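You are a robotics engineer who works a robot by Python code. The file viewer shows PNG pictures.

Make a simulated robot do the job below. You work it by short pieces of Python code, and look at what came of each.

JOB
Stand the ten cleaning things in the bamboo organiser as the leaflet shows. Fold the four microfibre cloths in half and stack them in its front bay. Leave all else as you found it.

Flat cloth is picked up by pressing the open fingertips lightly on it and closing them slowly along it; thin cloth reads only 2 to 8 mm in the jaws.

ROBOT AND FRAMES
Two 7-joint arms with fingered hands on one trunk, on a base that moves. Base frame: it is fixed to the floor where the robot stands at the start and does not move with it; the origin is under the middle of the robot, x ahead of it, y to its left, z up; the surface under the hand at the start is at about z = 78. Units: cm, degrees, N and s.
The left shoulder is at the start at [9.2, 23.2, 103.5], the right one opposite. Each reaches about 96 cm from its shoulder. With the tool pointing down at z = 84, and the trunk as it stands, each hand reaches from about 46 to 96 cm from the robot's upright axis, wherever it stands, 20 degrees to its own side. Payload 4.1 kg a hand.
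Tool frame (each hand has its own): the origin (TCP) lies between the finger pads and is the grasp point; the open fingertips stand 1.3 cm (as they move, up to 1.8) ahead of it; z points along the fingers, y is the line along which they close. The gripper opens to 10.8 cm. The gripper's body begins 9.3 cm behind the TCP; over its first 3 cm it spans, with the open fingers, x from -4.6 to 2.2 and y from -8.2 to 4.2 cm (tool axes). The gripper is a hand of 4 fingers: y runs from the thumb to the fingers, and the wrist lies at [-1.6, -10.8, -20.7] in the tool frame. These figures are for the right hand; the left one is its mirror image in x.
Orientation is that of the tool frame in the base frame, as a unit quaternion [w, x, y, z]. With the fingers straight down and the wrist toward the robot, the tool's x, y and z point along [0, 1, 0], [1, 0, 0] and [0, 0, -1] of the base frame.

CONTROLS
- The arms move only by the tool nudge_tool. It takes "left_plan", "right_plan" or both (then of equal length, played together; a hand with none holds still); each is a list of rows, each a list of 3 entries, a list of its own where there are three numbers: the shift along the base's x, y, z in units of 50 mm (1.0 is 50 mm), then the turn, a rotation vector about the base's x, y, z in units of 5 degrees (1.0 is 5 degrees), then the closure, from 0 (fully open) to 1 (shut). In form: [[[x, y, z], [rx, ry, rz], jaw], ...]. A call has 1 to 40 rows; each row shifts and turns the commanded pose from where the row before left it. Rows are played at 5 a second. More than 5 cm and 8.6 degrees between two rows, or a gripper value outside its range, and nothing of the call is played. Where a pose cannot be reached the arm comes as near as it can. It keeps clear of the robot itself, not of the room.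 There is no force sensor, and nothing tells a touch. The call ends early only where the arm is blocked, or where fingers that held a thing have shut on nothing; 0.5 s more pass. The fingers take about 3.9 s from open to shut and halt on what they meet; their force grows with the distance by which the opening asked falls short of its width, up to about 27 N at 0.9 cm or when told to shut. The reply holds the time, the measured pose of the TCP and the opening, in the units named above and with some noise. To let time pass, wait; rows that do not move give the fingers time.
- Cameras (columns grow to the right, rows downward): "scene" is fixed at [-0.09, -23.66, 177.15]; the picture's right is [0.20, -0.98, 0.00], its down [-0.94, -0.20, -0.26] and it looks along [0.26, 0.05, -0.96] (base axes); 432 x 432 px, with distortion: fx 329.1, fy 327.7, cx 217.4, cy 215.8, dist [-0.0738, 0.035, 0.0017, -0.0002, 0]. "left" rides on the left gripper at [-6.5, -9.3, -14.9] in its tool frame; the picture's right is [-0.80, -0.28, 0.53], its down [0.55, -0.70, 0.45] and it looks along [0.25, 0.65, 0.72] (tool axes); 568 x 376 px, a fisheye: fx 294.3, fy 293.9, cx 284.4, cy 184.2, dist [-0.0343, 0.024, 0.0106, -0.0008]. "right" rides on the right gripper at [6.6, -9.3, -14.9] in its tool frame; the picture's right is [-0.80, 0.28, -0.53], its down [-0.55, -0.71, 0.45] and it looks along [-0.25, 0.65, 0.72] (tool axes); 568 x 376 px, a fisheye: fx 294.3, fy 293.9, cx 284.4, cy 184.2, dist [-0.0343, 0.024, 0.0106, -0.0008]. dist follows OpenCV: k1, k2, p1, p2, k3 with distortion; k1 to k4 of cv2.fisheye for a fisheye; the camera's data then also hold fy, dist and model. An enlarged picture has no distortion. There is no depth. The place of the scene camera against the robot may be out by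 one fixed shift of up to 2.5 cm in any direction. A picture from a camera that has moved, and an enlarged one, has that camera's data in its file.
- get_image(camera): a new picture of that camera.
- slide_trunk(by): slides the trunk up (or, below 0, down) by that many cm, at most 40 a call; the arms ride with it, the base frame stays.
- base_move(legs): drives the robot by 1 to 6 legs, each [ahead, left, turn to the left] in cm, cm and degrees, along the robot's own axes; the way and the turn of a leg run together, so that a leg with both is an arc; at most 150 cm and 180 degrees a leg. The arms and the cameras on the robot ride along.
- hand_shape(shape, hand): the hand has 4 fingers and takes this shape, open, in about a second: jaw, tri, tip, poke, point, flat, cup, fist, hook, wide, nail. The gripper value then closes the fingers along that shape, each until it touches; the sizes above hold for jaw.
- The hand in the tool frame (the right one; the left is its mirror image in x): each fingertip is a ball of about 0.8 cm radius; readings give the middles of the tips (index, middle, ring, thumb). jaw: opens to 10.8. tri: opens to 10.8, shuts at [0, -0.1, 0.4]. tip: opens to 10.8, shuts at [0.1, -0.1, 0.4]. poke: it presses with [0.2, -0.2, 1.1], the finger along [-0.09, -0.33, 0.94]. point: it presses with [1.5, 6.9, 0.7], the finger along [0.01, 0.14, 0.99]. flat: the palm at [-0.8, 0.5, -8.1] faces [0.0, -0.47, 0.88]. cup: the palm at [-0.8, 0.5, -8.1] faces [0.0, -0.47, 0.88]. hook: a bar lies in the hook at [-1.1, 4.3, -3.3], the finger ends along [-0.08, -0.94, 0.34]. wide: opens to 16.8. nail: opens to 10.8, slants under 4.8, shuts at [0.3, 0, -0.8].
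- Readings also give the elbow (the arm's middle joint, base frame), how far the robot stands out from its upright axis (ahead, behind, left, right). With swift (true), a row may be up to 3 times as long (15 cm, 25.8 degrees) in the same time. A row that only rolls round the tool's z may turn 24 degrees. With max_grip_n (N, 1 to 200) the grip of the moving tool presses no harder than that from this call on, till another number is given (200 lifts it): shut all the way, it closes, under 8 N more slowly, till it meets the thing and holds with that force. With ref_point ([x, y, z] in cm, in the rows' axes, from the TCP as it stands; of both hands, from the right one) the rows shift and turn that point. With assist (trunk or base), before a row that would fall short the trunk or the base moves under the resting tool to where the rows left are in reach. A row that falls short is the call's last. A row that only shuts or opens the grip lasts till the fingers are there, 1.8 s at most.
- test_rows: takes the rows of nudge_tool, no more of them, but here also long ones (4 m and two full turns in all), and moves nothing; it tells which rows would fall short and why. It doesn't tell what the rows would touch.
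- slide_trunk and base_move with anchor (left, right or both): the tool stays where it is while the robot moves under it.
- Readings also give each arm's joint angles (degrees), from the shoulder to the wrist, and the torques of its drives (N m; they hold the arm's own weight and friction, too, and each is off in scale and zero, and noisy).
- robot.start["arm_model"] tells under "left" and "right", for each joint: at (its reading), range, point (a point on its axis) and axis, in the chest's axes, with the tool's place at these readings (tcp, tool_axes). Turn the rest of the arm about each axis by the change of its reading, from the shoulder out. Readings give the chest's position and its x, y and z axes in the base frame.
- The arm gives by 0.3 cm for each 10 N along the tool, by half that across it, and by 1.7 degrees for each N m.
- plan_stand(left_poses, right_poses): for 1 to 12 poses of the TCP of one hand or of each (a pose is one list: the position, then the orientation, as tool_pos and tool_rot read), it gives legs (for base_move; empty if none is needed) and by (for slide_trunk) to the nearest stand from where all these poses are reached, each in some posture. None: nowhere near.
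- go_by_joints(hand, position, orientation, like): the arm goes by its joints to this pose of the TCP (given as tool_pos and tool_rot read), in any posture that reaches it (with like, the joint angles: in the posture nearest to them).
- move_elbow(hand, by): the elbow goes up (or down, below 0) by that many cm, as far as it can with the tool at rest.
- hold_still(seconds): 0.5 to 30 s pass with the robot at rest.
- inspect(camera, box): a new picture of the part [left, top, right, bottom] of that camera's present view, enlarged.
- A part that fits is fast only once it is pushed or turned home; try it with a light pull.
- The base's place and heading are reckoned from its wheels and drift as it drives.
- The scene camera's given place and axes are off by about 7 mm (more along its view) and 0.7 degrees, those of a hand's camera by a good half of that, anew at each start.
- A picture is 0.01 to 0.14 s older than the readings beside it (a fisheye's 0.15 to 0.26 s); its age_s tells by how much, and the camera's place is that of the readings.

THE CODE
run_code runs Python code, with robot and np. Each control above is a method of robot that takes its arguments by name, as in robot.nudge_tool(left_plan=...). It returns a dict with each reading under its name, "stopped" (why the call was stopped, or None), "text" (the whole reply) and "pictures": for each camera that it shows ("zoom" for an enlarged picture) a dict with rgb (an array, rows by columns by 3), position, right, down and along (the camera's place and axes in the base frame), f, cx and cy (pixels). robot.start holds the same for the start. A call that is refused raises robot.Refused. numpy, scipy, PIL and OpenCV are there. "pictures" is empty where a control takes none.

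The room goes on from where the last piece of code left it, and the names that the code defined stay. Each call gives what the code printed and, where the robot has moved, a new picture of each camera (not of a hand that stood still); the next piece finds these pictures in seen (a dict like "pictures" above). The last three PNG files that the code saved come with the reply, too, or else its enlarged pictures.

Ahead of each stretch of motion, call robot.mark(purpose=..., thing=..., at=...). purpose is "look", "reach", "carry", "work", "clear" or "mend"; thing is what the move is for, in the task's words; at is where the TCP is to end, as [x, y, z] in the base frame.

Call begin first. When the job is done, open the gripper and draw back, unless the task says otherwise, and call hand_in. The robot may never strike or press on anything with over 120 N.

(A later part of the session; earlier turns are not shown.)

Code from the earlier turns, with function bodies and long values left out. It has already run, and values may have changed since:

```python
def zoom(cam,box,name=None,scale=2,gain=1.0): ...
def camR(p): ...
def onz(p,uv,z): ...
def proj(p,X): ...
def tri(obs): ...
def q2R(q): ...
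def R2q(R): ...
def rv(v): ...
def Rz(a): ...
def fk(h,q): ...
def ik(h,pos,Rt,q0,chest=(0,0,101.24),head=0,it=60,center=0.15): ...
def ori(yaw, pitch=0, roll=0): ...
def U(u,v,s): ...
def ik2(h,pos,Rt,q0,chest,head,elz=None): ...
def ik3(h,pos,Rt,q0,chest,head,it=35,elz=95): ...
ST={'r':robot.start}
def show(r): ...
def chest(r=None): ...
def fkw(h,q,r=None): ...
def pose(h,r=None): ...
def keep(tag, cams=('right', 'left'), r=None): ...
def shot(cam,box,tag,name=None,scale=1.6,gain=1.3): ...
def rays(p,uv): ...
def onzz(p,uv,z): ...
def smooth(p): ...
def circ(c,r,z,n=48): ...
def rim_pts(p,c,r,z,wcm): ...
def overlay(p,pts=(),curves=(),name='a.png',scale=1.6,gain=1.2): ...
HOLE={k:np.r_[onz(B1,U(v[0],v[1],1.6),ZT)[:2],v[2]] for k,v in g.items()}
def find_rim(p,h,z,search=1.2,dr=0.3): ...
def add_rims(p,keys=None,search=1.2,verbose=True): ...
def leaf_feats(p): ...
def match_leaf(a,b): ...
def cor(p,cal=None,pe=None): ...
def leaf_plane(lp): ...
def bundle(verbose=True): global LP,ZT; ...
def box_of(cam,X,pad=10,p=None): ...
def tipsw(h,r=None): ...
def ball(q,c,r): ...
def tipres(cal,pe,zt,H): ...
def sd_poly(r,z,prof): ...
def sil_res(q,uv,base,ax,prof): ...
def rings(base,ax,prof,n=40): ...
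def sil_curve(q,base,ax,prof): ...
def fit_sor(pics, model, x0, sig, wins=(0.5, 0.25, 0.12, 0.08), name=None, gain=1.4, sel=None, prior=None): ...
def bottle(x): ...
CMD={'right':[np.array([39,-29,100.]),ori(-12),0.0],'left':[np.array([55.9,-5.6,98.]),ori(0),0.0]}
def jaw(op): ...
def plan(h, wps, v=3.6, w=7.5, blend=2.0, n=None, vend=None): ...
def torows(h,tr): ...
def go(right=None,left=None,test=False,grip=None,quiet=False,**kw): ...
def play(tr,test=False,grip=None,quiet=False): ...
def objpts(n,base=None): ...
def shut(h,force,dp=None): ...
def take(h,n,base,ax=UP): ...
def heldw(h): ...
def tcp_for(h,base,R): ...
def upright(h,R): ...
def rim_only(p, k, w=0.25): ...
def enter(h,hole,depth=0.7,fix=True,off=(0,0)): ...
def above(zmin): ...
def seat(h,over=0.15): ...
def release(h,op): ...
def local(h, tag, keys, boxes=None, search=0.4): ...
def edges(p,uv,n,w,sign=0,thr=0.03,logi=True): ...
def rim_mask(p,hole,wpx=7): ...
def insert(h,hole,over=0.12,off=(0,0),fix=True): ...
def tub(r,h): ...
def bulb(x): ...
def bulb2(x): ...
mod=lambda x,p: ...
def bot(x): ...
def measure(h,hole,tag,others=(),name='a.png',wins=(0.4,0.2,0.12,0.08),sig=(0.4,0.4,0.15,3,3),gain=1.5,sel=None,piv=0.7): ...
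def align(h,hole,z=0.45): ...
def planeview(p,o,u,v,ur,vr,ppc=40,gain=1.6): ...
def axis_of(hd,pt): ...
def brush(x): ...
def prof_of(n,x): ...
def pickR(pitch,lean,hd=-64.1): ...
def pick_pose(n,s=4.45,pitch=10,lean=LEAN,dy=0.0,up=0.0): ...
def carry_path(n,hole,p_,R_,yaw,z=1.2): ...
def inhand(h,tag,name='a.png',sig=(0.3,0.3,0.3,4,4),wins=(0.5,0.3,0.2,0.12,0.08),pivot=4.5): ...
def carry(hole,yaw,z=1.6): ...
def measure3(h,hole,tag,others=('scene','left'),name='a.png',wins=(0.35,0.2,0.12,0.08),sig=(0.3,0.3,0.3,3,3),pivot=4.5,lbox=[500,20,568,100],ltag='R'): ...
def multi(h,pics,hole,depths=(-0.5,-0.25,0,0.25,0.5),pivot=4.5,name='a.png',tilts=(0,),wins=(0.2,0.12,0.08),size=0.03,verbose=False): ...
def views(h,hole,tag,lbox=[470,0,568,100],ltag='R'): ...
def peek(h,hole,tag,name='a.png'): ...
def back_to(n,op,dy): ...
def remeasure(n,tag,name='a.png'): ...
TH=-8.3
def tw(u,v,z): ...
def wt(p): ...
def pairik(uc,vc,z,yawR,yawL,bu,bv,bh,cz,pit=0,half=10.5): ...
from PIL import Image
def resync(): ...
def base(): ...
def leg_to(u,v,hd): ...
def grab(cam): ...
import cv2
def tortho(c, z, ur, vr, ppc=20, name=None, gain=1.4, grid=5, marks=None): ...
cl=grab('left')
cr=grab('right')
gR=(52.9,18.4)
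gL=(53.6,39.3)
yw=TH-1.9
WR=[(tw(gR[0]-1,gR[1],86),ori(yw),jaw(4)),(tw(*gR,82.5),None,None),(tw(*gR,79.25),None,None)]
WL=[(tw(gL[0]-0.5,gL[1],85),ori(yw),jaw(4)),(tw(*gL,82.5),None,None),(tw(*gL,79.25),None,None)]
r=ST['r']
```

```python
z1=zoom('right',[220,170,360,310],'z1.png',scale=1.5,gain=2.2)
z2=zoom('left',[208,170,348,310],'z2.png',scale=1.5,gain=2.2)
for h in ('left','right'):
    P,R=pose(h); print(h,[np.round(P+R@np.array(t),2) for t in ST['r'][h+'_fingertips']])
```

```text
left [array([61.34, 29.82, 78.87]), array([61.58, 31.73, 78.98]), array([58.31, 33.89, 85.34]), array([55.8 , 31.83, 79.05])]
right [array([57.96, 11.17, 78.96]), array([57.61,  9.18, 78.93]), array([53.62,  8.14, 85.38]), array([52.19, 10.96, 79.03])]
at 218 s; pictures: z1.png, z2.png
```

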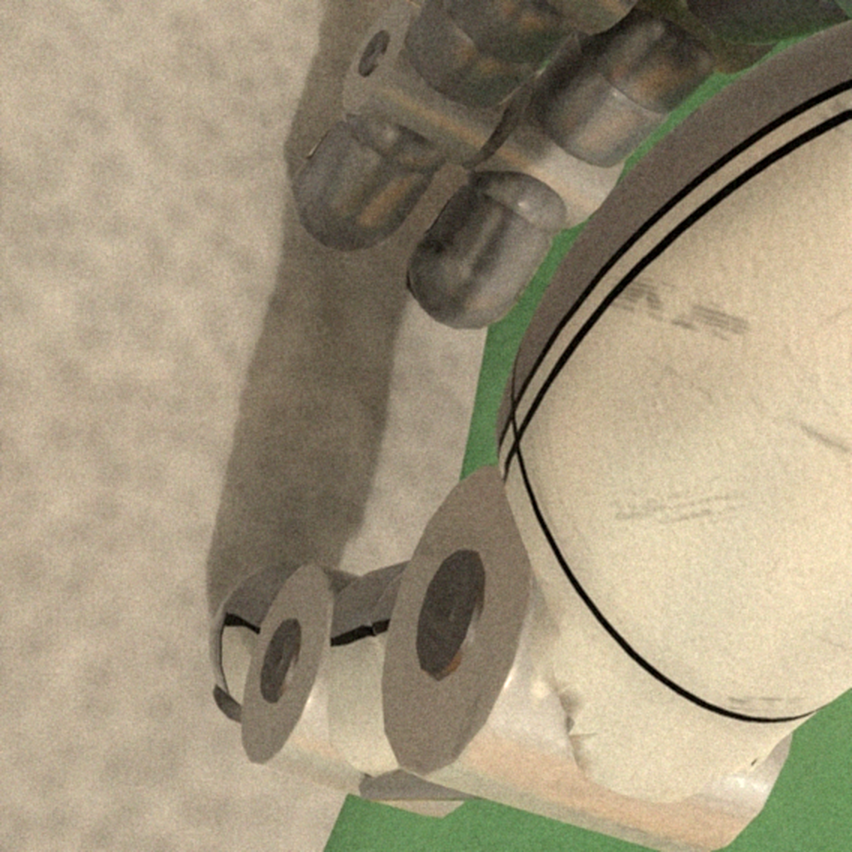

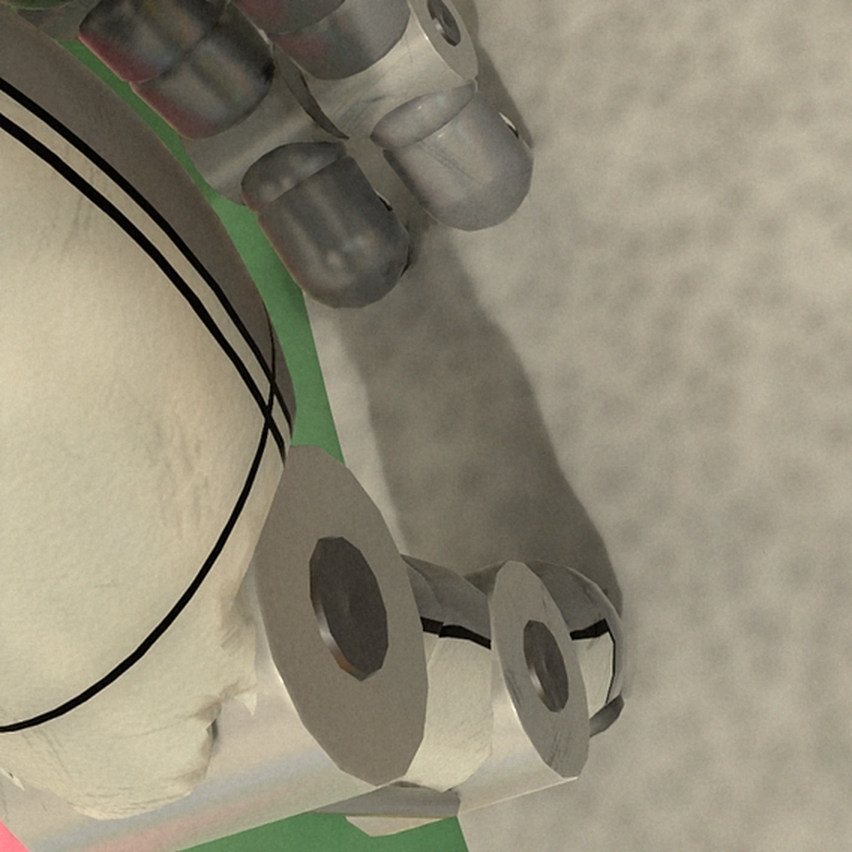

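```python
robot.mark(purpose='work',thing='grey microfibre cloth',at=[float(x) for x in np.round(tw(*gR,79.15),1)])
def pinch(pos,R,force=6,n=8):
    tr={h:[(pos[h],R[h],CMD[h][2])]+[(pos[h],R[h],1.0)]*n for h in pos}
    play(tr,grip=force)
    r=ST['r']
    for h in pos: print(h,r[h+'_opening'],r[h+'_fingertips'])
pinch({'right':tw(*gR,79.15),'left':tw(*gL,79.17)},{'right':ori(yw,1.0),'left':ori(yw,1.3)},n=4)
z1=zoom('right',[200,150,380,330],'z1.png',scale=1.5,gain=2.2)
z2=zoom('left',[188,150,368,330],'z2.png',scale=1.5,gain=2.2)
```

```text
t 221.0 right at [54.92 10.65 79.37] err [-0.08  0.08  0.22] rot err [ 0.  -0.1 -0. ] open 0.25 q [ 122   36 -122   79  -83   44 -110] elb [21.2, -8.5, 115.5]
t 221.0 left at [58.59 31.2  79.29] err [-0.12  0.05  0.12] rot err [-0.   0.3 -0.4] open 0.02 q [  89   59  -76   86 -107   65 -131] elb [30.0, 63.0, 101.6]
right 0.25 [[0.88, -0.06, 0.3], [-0.98, 0.05, 0.3], [-2.7, -0.51, -7.06], [0.03, -1.62, 0.24]]
left 0.02 [[-0.83, -0.37, 0.25], [0.88, -0.2, 0.23], [2.66, -0.61, -6.98], [0.06, -1.35, 0.23]]
at 221 s; pictures: scene, right, left, z1.png, z2.png
```

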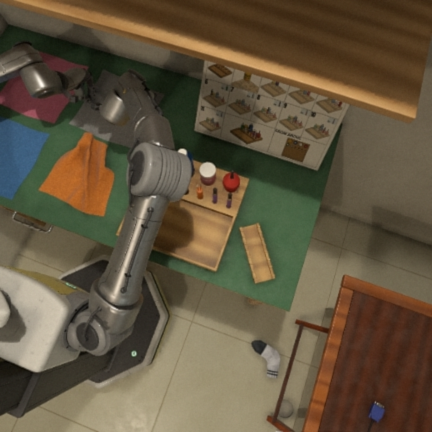

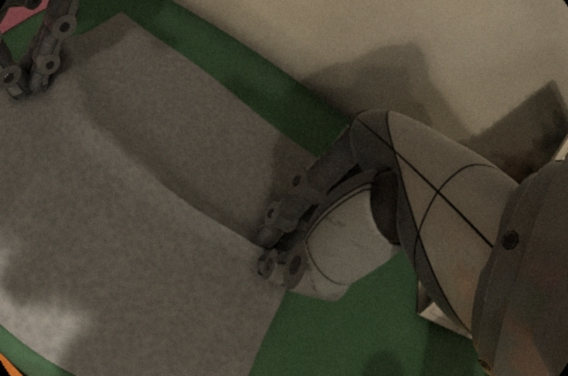

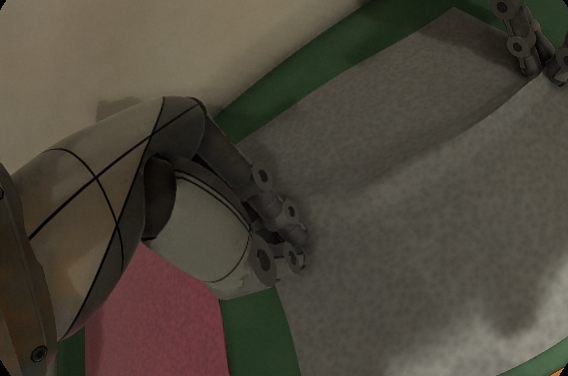

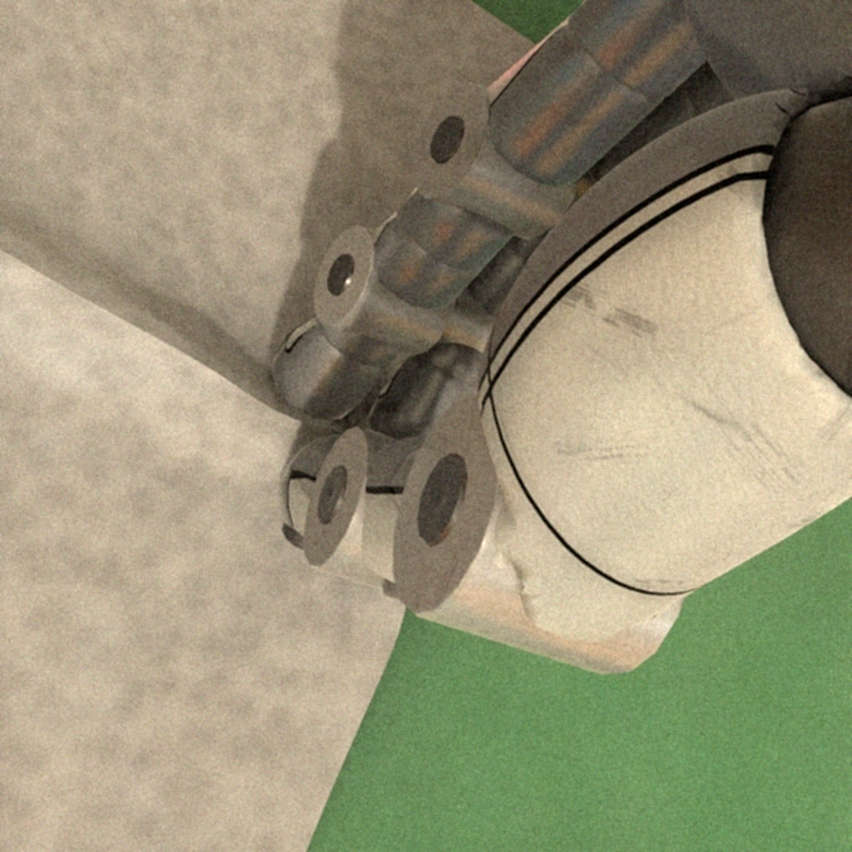

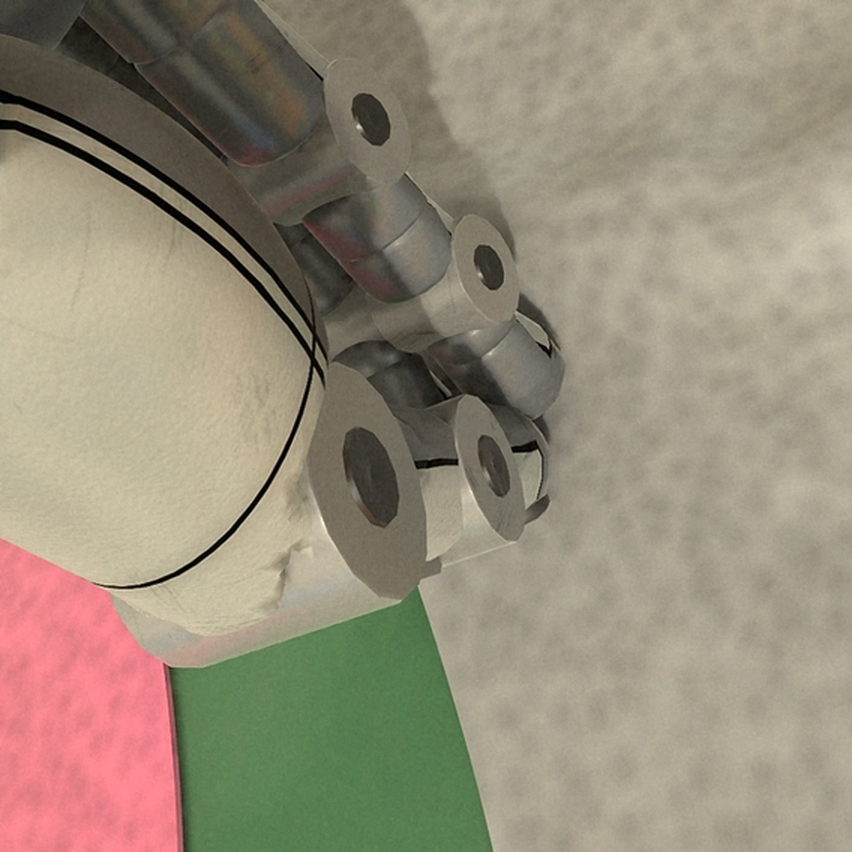

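```python
cl=grab('left'); cr=grab('right')
_=tortho(cl,78.2,(35,70),(12,48),25,'o1.png',2.0)
_=tortho(cr,78.2,(35,70),(12,48),25,'o2.png',2.0)
z1=zoom('left',[460,0,568,108],'z1.png',scale=1.5,gain=2.2)
r=ST['r']
for h in ('left','right'): print(r[h+'_fingertips'], r[h+'_joint torques'])
```

```text
[[-0.83, -0.37, 0.25], [0.88, -0.2, 0.23], [2.66, -0.61, -6.98], [0.06, -1.35, 0.23]] [24.08, 7.38, 9.36, -2.04, 0.13, -0.38, -0.04]
[[0.88, -0.06, 0.3], [-0.98, 0.05, 0.3], [-2.7, -0.51, -7.06], [0.03, -1.62, 0.24]] [17.42, 7.67, 5.27, -4.49, 0.21, -0.07, 0.04]
at 221 s; pictures: o1.png, o2.png, z1.png
```

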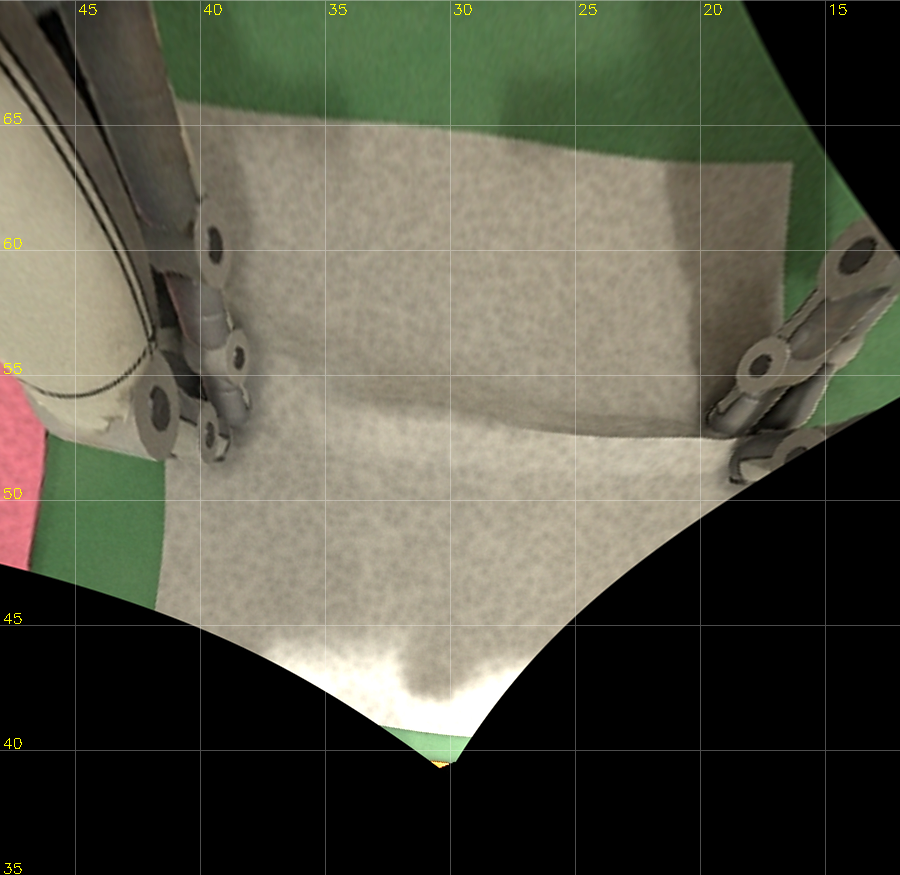

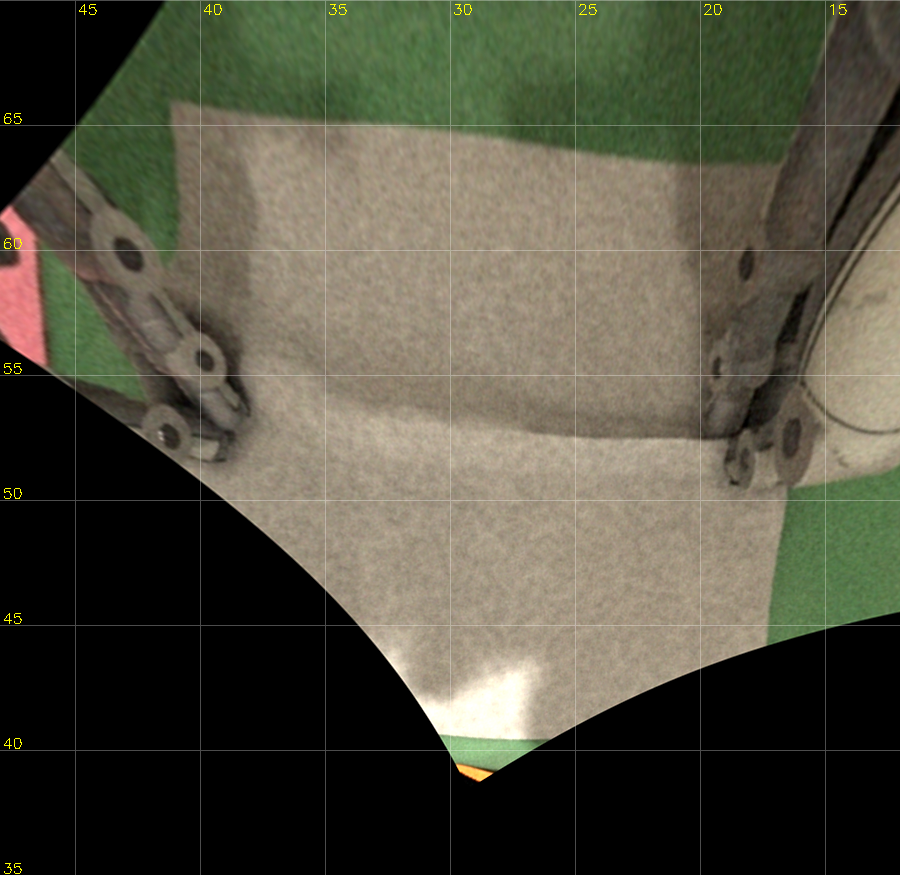

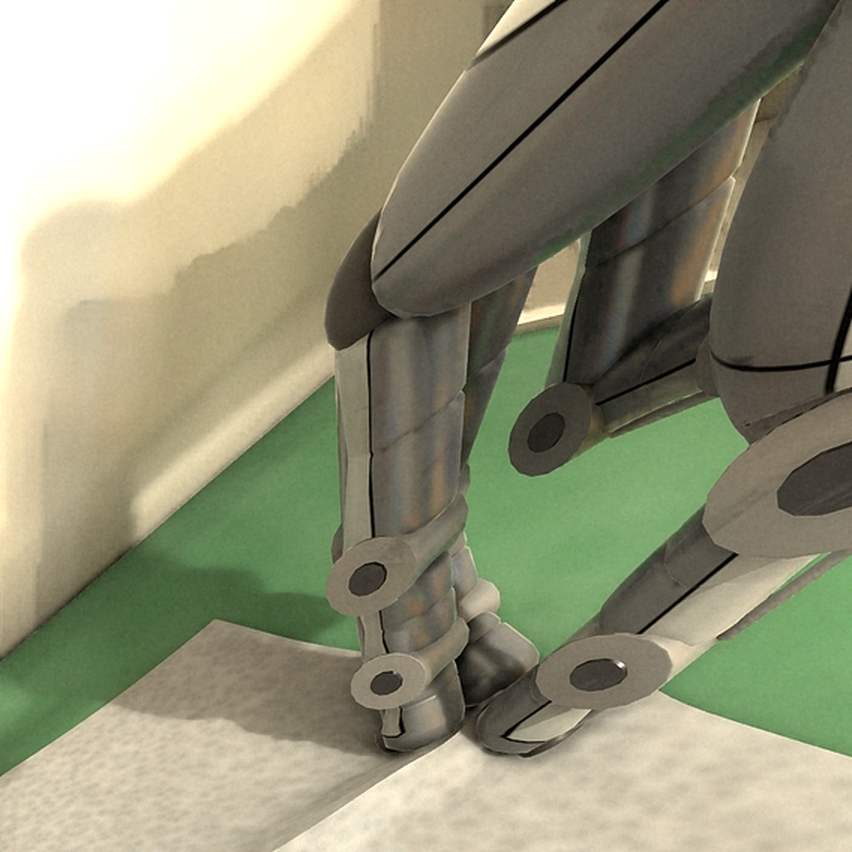

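```python
robot.mark(purpose='mend',thing='grey microfibre cloth',at=[float(x) for x in np.round(tw(*gL,78.9),1)])
gL=(53.55,39.2)
RL=ori(yw,1.3)
play({'left':[(tw(*gL,79.9),RL,jaw(1.5)),(tw(*gL,80.1),RL,jaw(4))]+[(tw(*gL,z),RL,jaw(4)) for z in (80.0,79.8,79.5,79.2,79.0,78.9)]},grip=10)
r=ST['r']; print(r['left_fingertips'],r['left_joint torques'])
```

```text
t 223.1 left at [58.53 31.1  79.34] err [-0.12  0.04  0.44] rot err [-0.   0.3 -0.4] open 4.07 q [  89   59  -76   86 -107   65 -131] elb [30.1, 63.0, 101.6]
[[-0.95, 2.75, 0.37], [0.95, 2.8, 0.38], [2.73, -0.82, -5.88], [0.16, -2.84, 0.33]] [21.72, 5.13, 7.19, -1.3, 0.54, -0.02, -0.02]
at 223 s; pictures: scene, left
```

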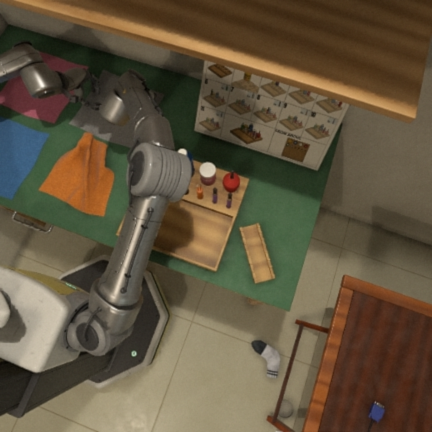

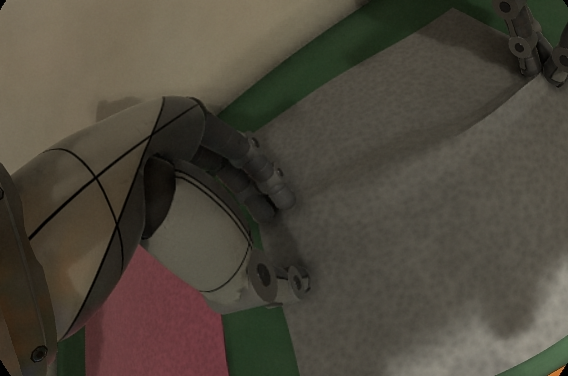

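```python
P_=tw(*gL,79.0)
play({'left':[(P_,RL,jaw(o)) for o in (3.65,3.3,2.95,2.6,2.25,1.9,1.55)]+[(P_,RL,1.0)]*3},grip=12)
r=ST['r']; print(r['left_fingertips'],r['left_joint torques'])
cl=grab('left'); cr=grab('right')
_=tortho(cr,78.2,(35,70),(12,48),25,'o2.png',2.0)
z1=zoom('right',[0,10,108,118],'z1.png',scale=1.5,gain=2.2)
z2=zoom('left',[188,150,368,330],'z2.png',scale=1.5,gain=2.2)
```

```text
t 226.1 left at [58.61 31.04 79.26] err [-0.04 -0.02  0.26] rot err [-0.   0.  -0.4] open 1.1 q [  89   59  -76   86 -108   64 -130] elb [30.1, 63.0, 101.5]
[[-0.89, 1.42, 0.4], [0.98, 0.93, 0.17], [2.68, -0.43, -7.06], [-0.19, -0.48, 0.15]] [22.43, 6.92, 7.97, -1.44, 0.41, 0.05, -0.07]
at 226 s; pictures: scene, left, o2.png, z1.png, z2.png
```

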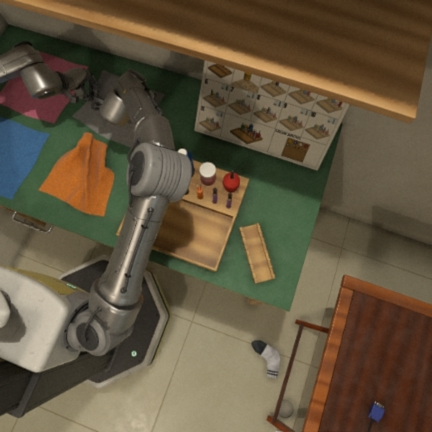

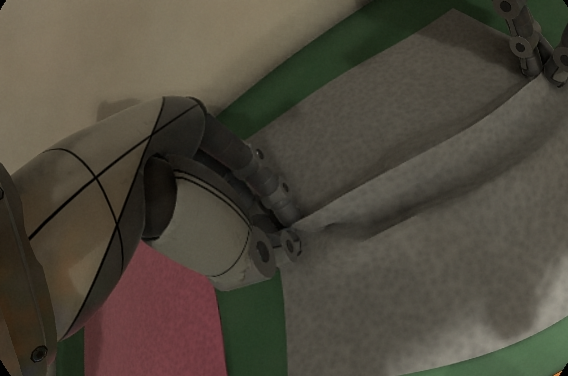

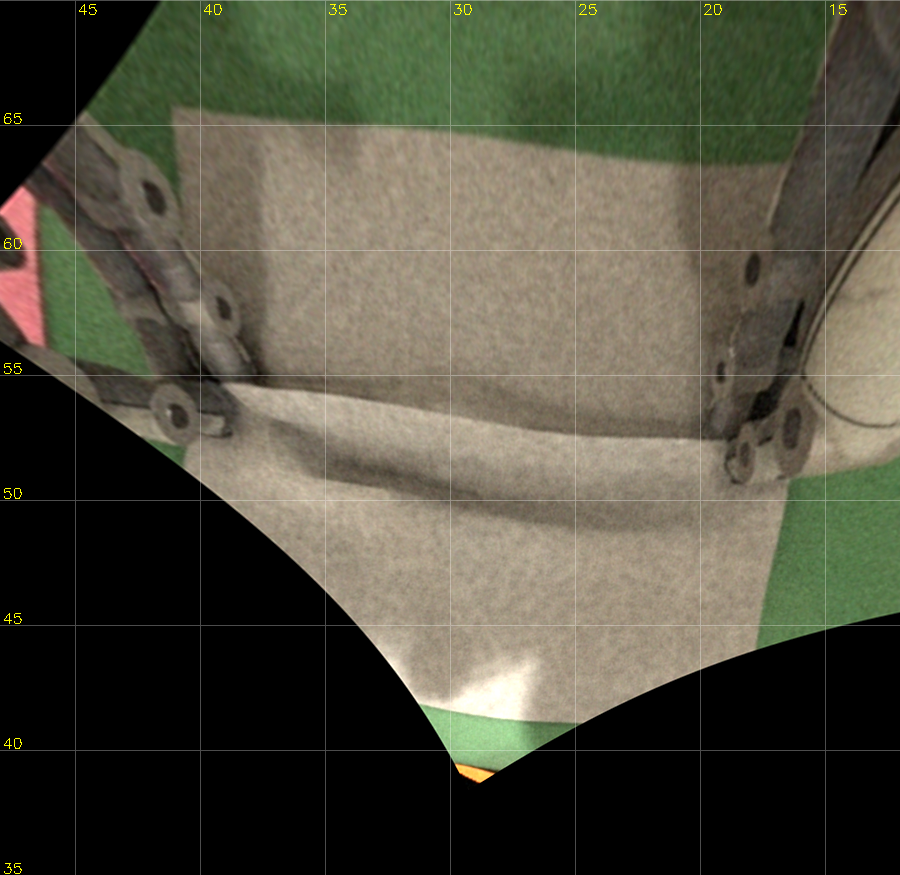

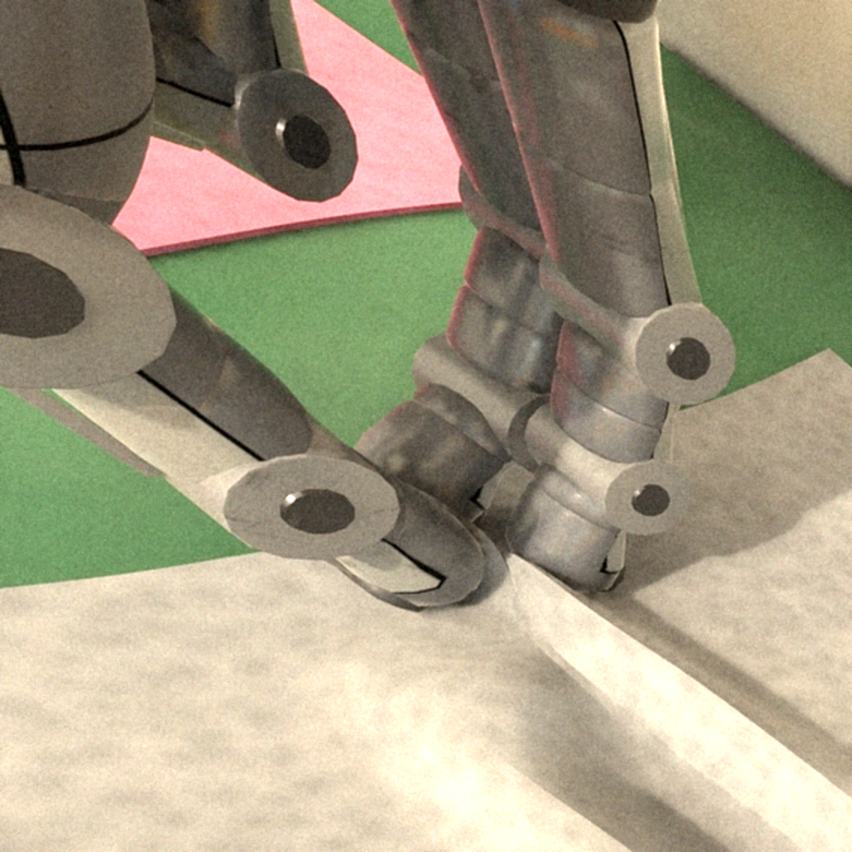

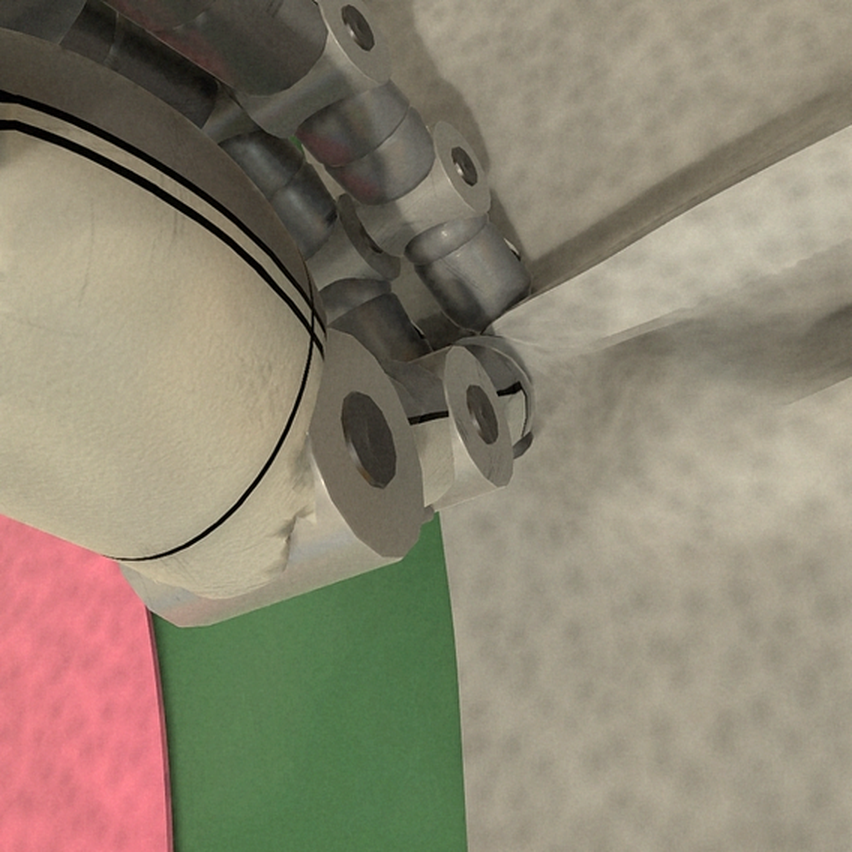

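```python
robot.mark(purpose='carry',thing='grey microfibre cloth',at=[float(x) for x in np.round(tw(52.9,18.4,84),1)])
go(right=[(tw(52.9,18.4,84),None,1.0)],left=[(tw(53.2,39.2,84),None,1.0)],v=1.0,grip=15)
r=ST['r']
for h in ('left','right'): print(r[h+'_fingertips'])
z1=zoom('right',[0,0,376,376],'z1.png',scale=1.5,gain=2.0)
z2=zoom('left',[192,0,568,376],'z2.png',scale=1.5,gain=2.0)
```

```text
t 228.2 right at [54.97 10.65 84.02] err [-0.03  0.08  0.02] rot err [ 0.1  0.  -0. ] open 0.0 q [ 124   38 -119   78  -80   48 -115] elb [19.9, -9.3, 117.1]
t 228.2 left at [58.25 31.17 84.03] err [-0.05  0.06  0.03] rot err [-0.1  0.3 -0.4] open 0.65 q [  93   60  -74   85 -104   68 -133] elb [29.5, 63.0, 103.7]
[[-0.95, 1.07, 0.45], [1.03, 0.69, 0.21], [2.68, -0.43, -7.06], [-0.18, -0.39, 0.12]]
[[1.0, -0.03, 0.32], [-1.22, -0.28, 0.31], [-2.7, -0.51, -7.06], [0.01, -1.16, 0.28]]
at 228 s; pictures: scene, right, left, z1.png, z2.png
```

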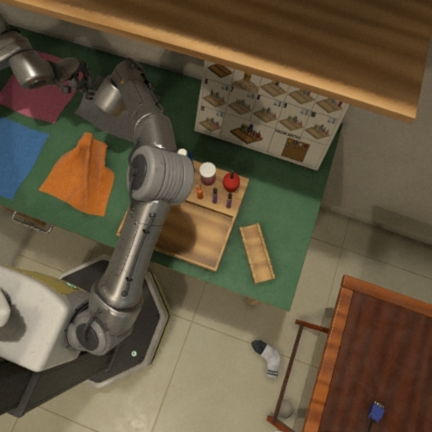

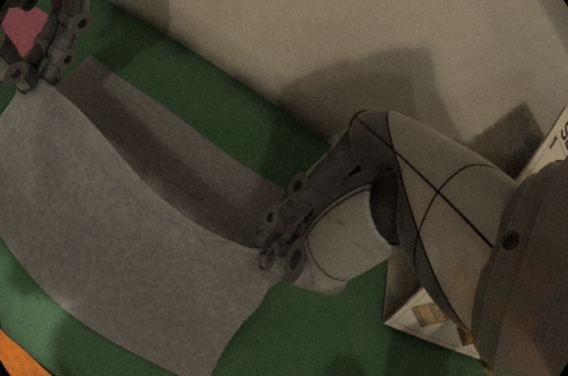

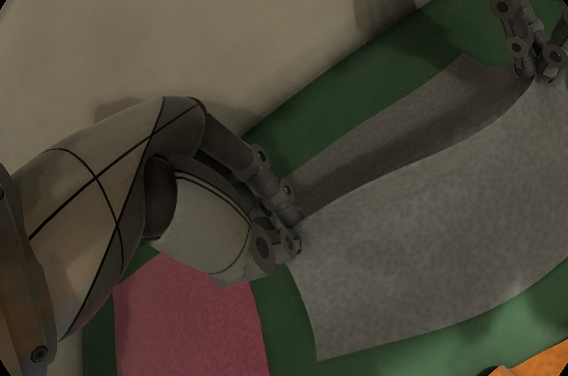

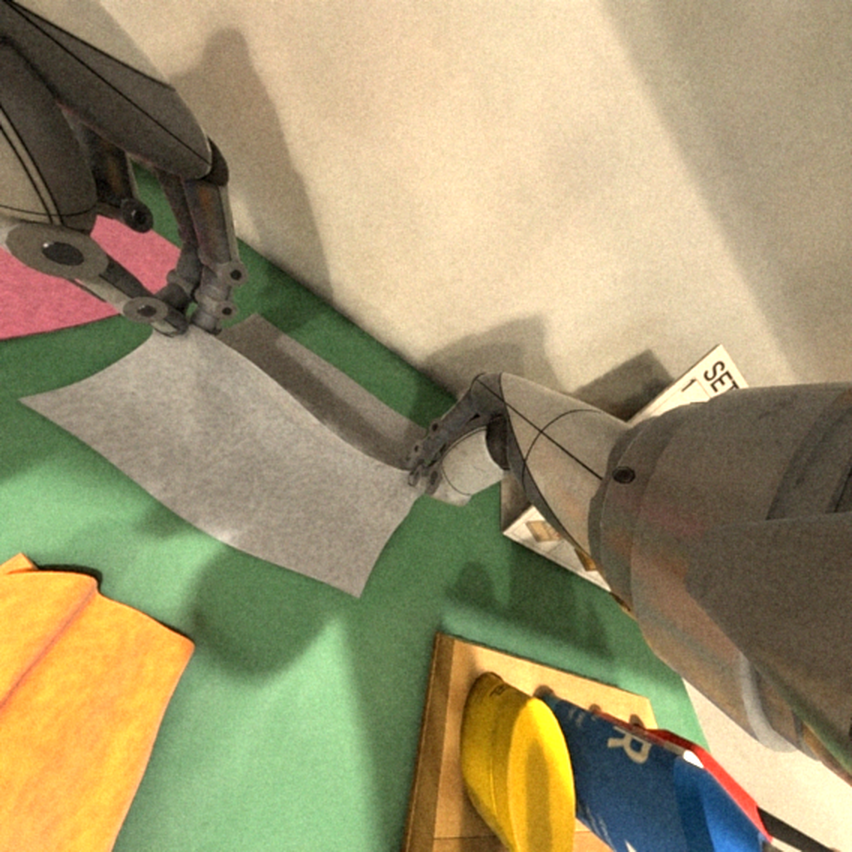

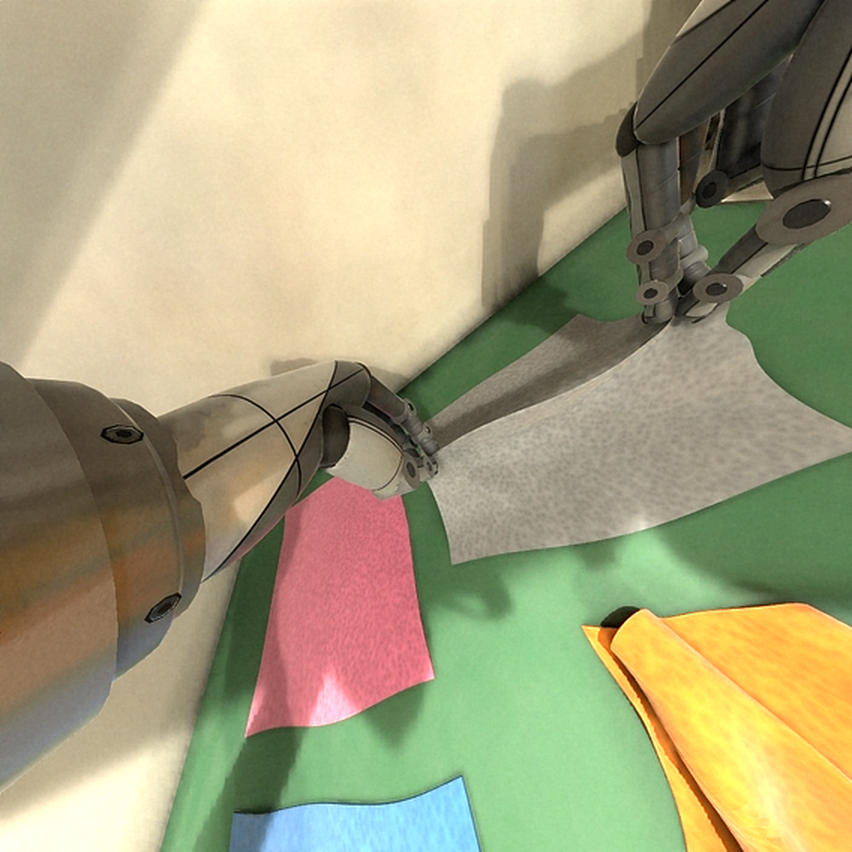

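```python
robot.mark(purpose='carry',thing='grey microfibre cloth',at=[float(x) for x in np.round(tw(44,18.3,94.5),1)])
go(right=[(tw(52.5,18.3,91.5),ori(TH,3),1.0),(tw(44,18.3,94.5),ori(TH,10),1.0)],left=[(tw(52,39.4,91.5),ori(TH,3),1.0),(tw(43.2,39.4,94.5),ori(TH,10),1.0)],v=1.8,blend=2.0)
r=robot.hold_still(seconds=0.5); ST['r']=r
for h in ('left','right'): print(r[h+'_opening'],r[h+'_fingertips'])
z1=zoom('right',[20,40,340,360],'z1.png',scale=1.5,gain=1.6)
z2=zoom('left',[228,40,548,360],'z2.png',scale=1.5,gain=1.6)
z3=zoom('scene',[20,70,170,220],'z3.png',scale=2,gain=1.3)
```

```text
t 231.2 right at [46.18 11.82 94.49] err [-0.    0.06 -0.01] rot err [0.  0.3 0.1] open 0.0 q [ 141   46 -120   97  -85   50 -103] elb [10.9, -10.8, 125.6]
t 231.2 left at [48.39 32.83 94.51] err [-0.05  0.08  0.01] rot err [-0.1  0.1 -0. ] open 0.65 q [ 102   72  -70  106 -105   77 -119] elb [23.9, 67.9, 109.6]
0.65 [[-0.95, 1.07, 0.45], [1.03, 0.69, 0.21], [2.68, -0.43, -7.06], [-0.18, -0.39, 0.12]]
0.0 [[1.0, -0.03, 0.32], [-1.22, -0.28, 0.31], [-2.7, -0.51, -7.06], [0.01, -1.16, 0.28]]
at 232 s; pictures: scene, right, left, z1.png, z2.png, z3.png
```

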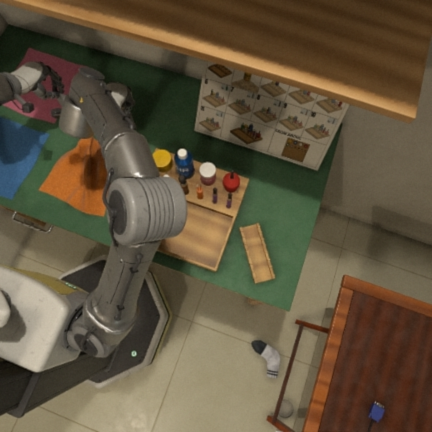

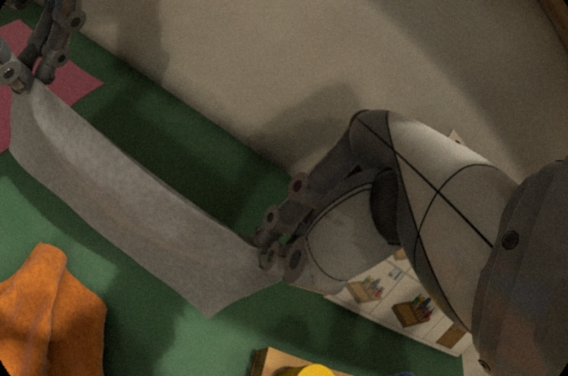

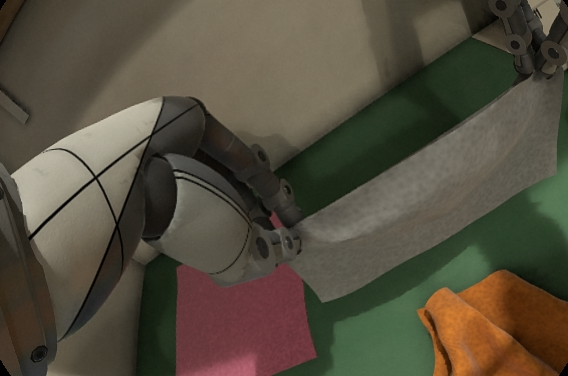

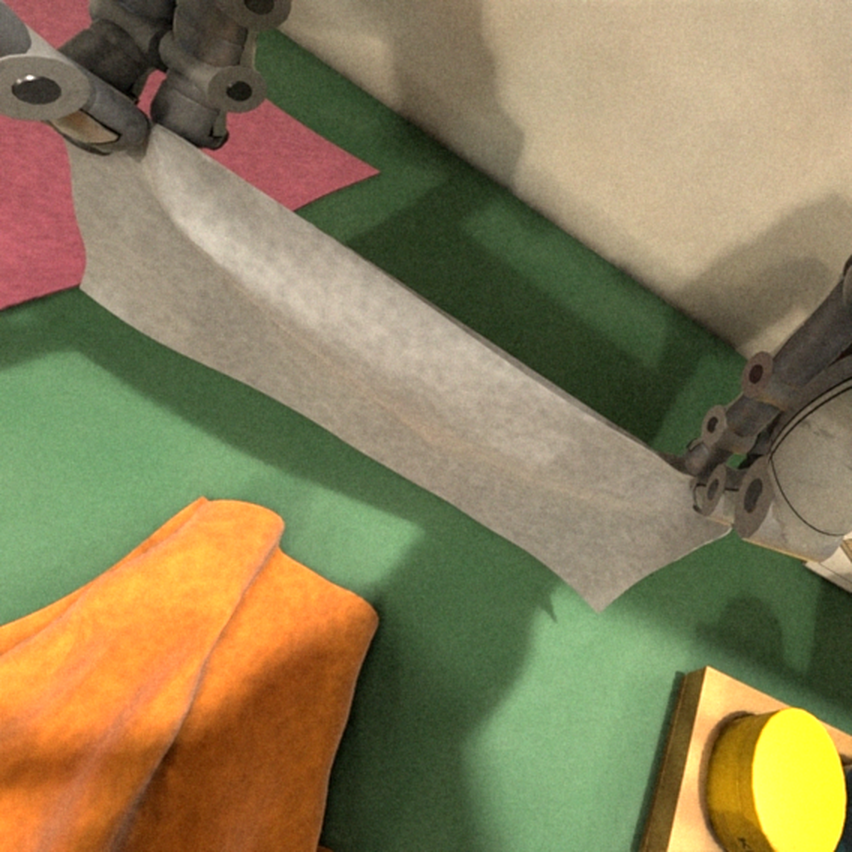

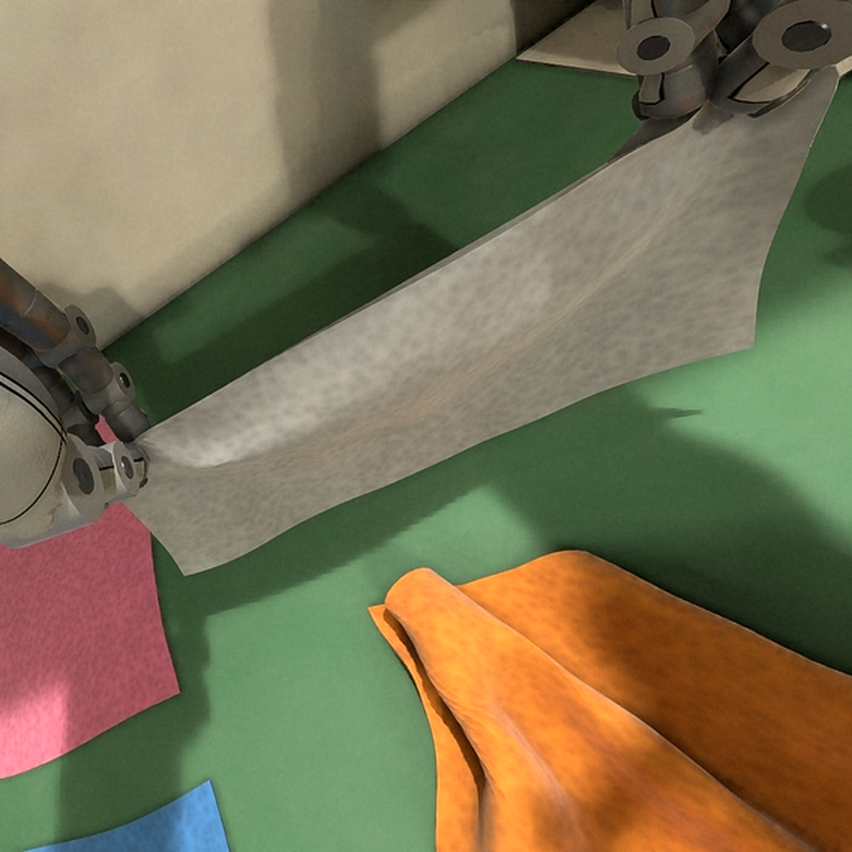

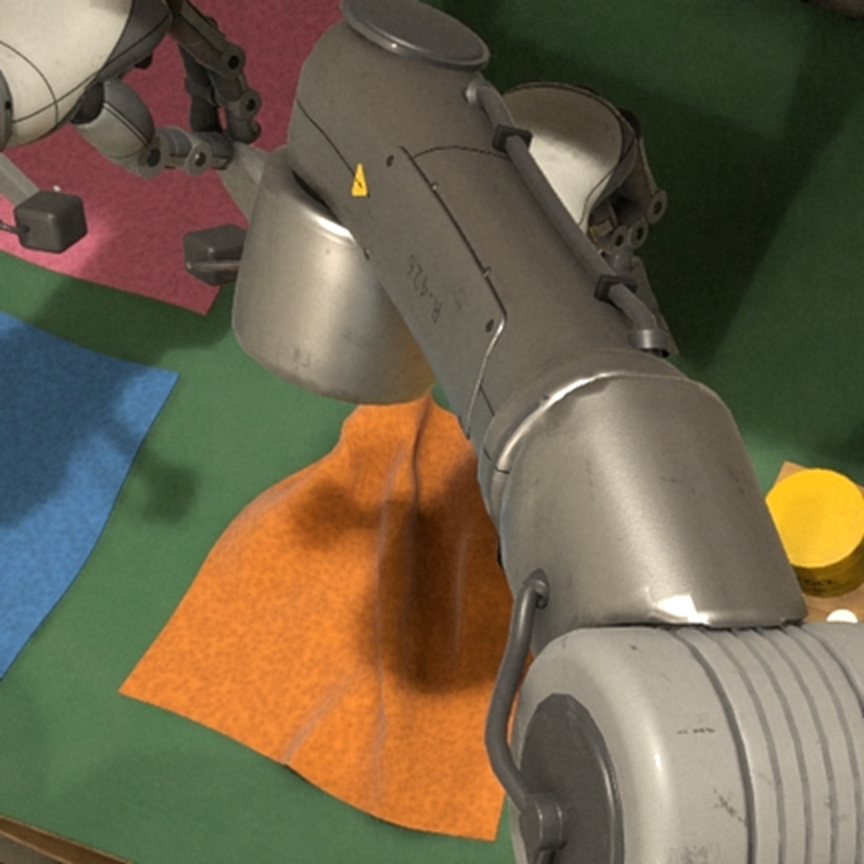

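```python
def C_(p,cam=None):
    if cam: p['cam']=cam
    return cor(p)
a,b=C_(z1,'right'),C_(z2,'left')
for n,(ua,ub) in {'NL':((80,287),(185,575)),'NR':((600,611),(753,348)),'edgeRtop':((729,530),(837,68))}.items():
    t=tri([(a,U(*ua,1.5)),(b,U(*ub,1.5))]); print(n,t, wt(t[0]) if isinstance(t,tuple) else wt(t))
for h in ('left','right'):
    P,R=pose(h); T=[wt(P+R@np.array(t)) for t in ST['r'][h+'_fingertips']]; print(h,np.round(wt(P),2),np.round((T[0]+T[1])/4+T[3]/2,2))
```

```text
NL (array([48.92, 35.55, 84.35]), array([0.01, 0.01])) [43.28 42.24 84.35]
NR (array([43.9 , 11.14, 81.95]), array([0.08, 0.08])) [41.83 17.36 81.95]
edgeRtop (array([44.4 , 10.62, 93.14]), array([0.04, 0.04])) [42.4  16.91 93.14]
left [43.15 39.42 94.53] [43.43 39.35 94.35]
right [43.98 18.36 94.5 ] [43.38 18.31 94.1 ]
at 232 s; pictures: none, as the robot has not moved
```

```python
def toolview(c,h,x,yr,zr,ppc=40,name='tv.png',gain=1.8):
    P,R=pose(h)
    ys=np.arange(yr[0],yr[1],1/ppc); zs=np.arange(zr[0],zr[1],1/ppc)
    Zz,Yy=np.meshgrid(zs,ys,indexing='ij')
    X=np.stack([np.full_like(Yy,x),Yy,Zz],-1).reshape(-1,3)@R.T+P
    uv=np.array(proj(c,X)).reshape(len(zs),len(ys),2).astype(np.float32)
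    im=np.clip(cv2.remap(np.ascontiguousarray(c['rgb']),uv[...,0],uv[...,1],cv2.INTER_CUBIC).astype(float)*gain,0,255).astype(np.uint8)
    for y in range(int(yr[0]),int(yr[1])+1,2):
        xx=int((y-yr[0])*ppc); cv2.line(im,(xx,0),(xx,im.shape[0]),(255,255,0) if y==0 else (200,200,255),1); cv2.putText(im,str(y),(xx+2,14),0,0.5,(255,0,0),1)
    for z in range(int(zr[0]),int(zr[1])+1,2):
        yy=int((z-zr[0])*ppc); cv2.line(im,(0,yy),(im.shape[1],yy),(255,255,0) if z==0 else (200,200,255),1); cv2.putText(im,str(z),(2,yy-2),0,0.5,(255,0,0),1)
    Image.fromarray(im).save(name)
zz=zoom('right',[0,0,170,170],None); c=C_(zz,'right')
toolview(c,'left',-1.0,(-10,8),(-12,14),36,'tv.png')
zz=zoom('left',[398,0,568,170],None); c=C_(zz,'left')
toolview(c,'right',1.0,(-10,8),(-12,14),36,'tv2.png')
print({k:np.round(wt(np.r_[v[:2],0])[:2],2) for k,v in HOLE.items()})
```

```text
{'b1': array([37.89,  5.97]), 'b2': array([37.88, -1.63]), 'b3': array([37.87, -8.84]), 'b4': array([ 37.86, -16.24]), 'f1': array([31.59,  6.99]), 'f2': array([31.58,  1.38]), 'f3': array([31.58, -3.82]), 'f4': array([31.57, -8.63]), 'f5': array([ 31.57, -13.23]), 'f6': array([ 31.57, -17.63])}
at 232 s; pictures: tv.png, tv2.png
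```

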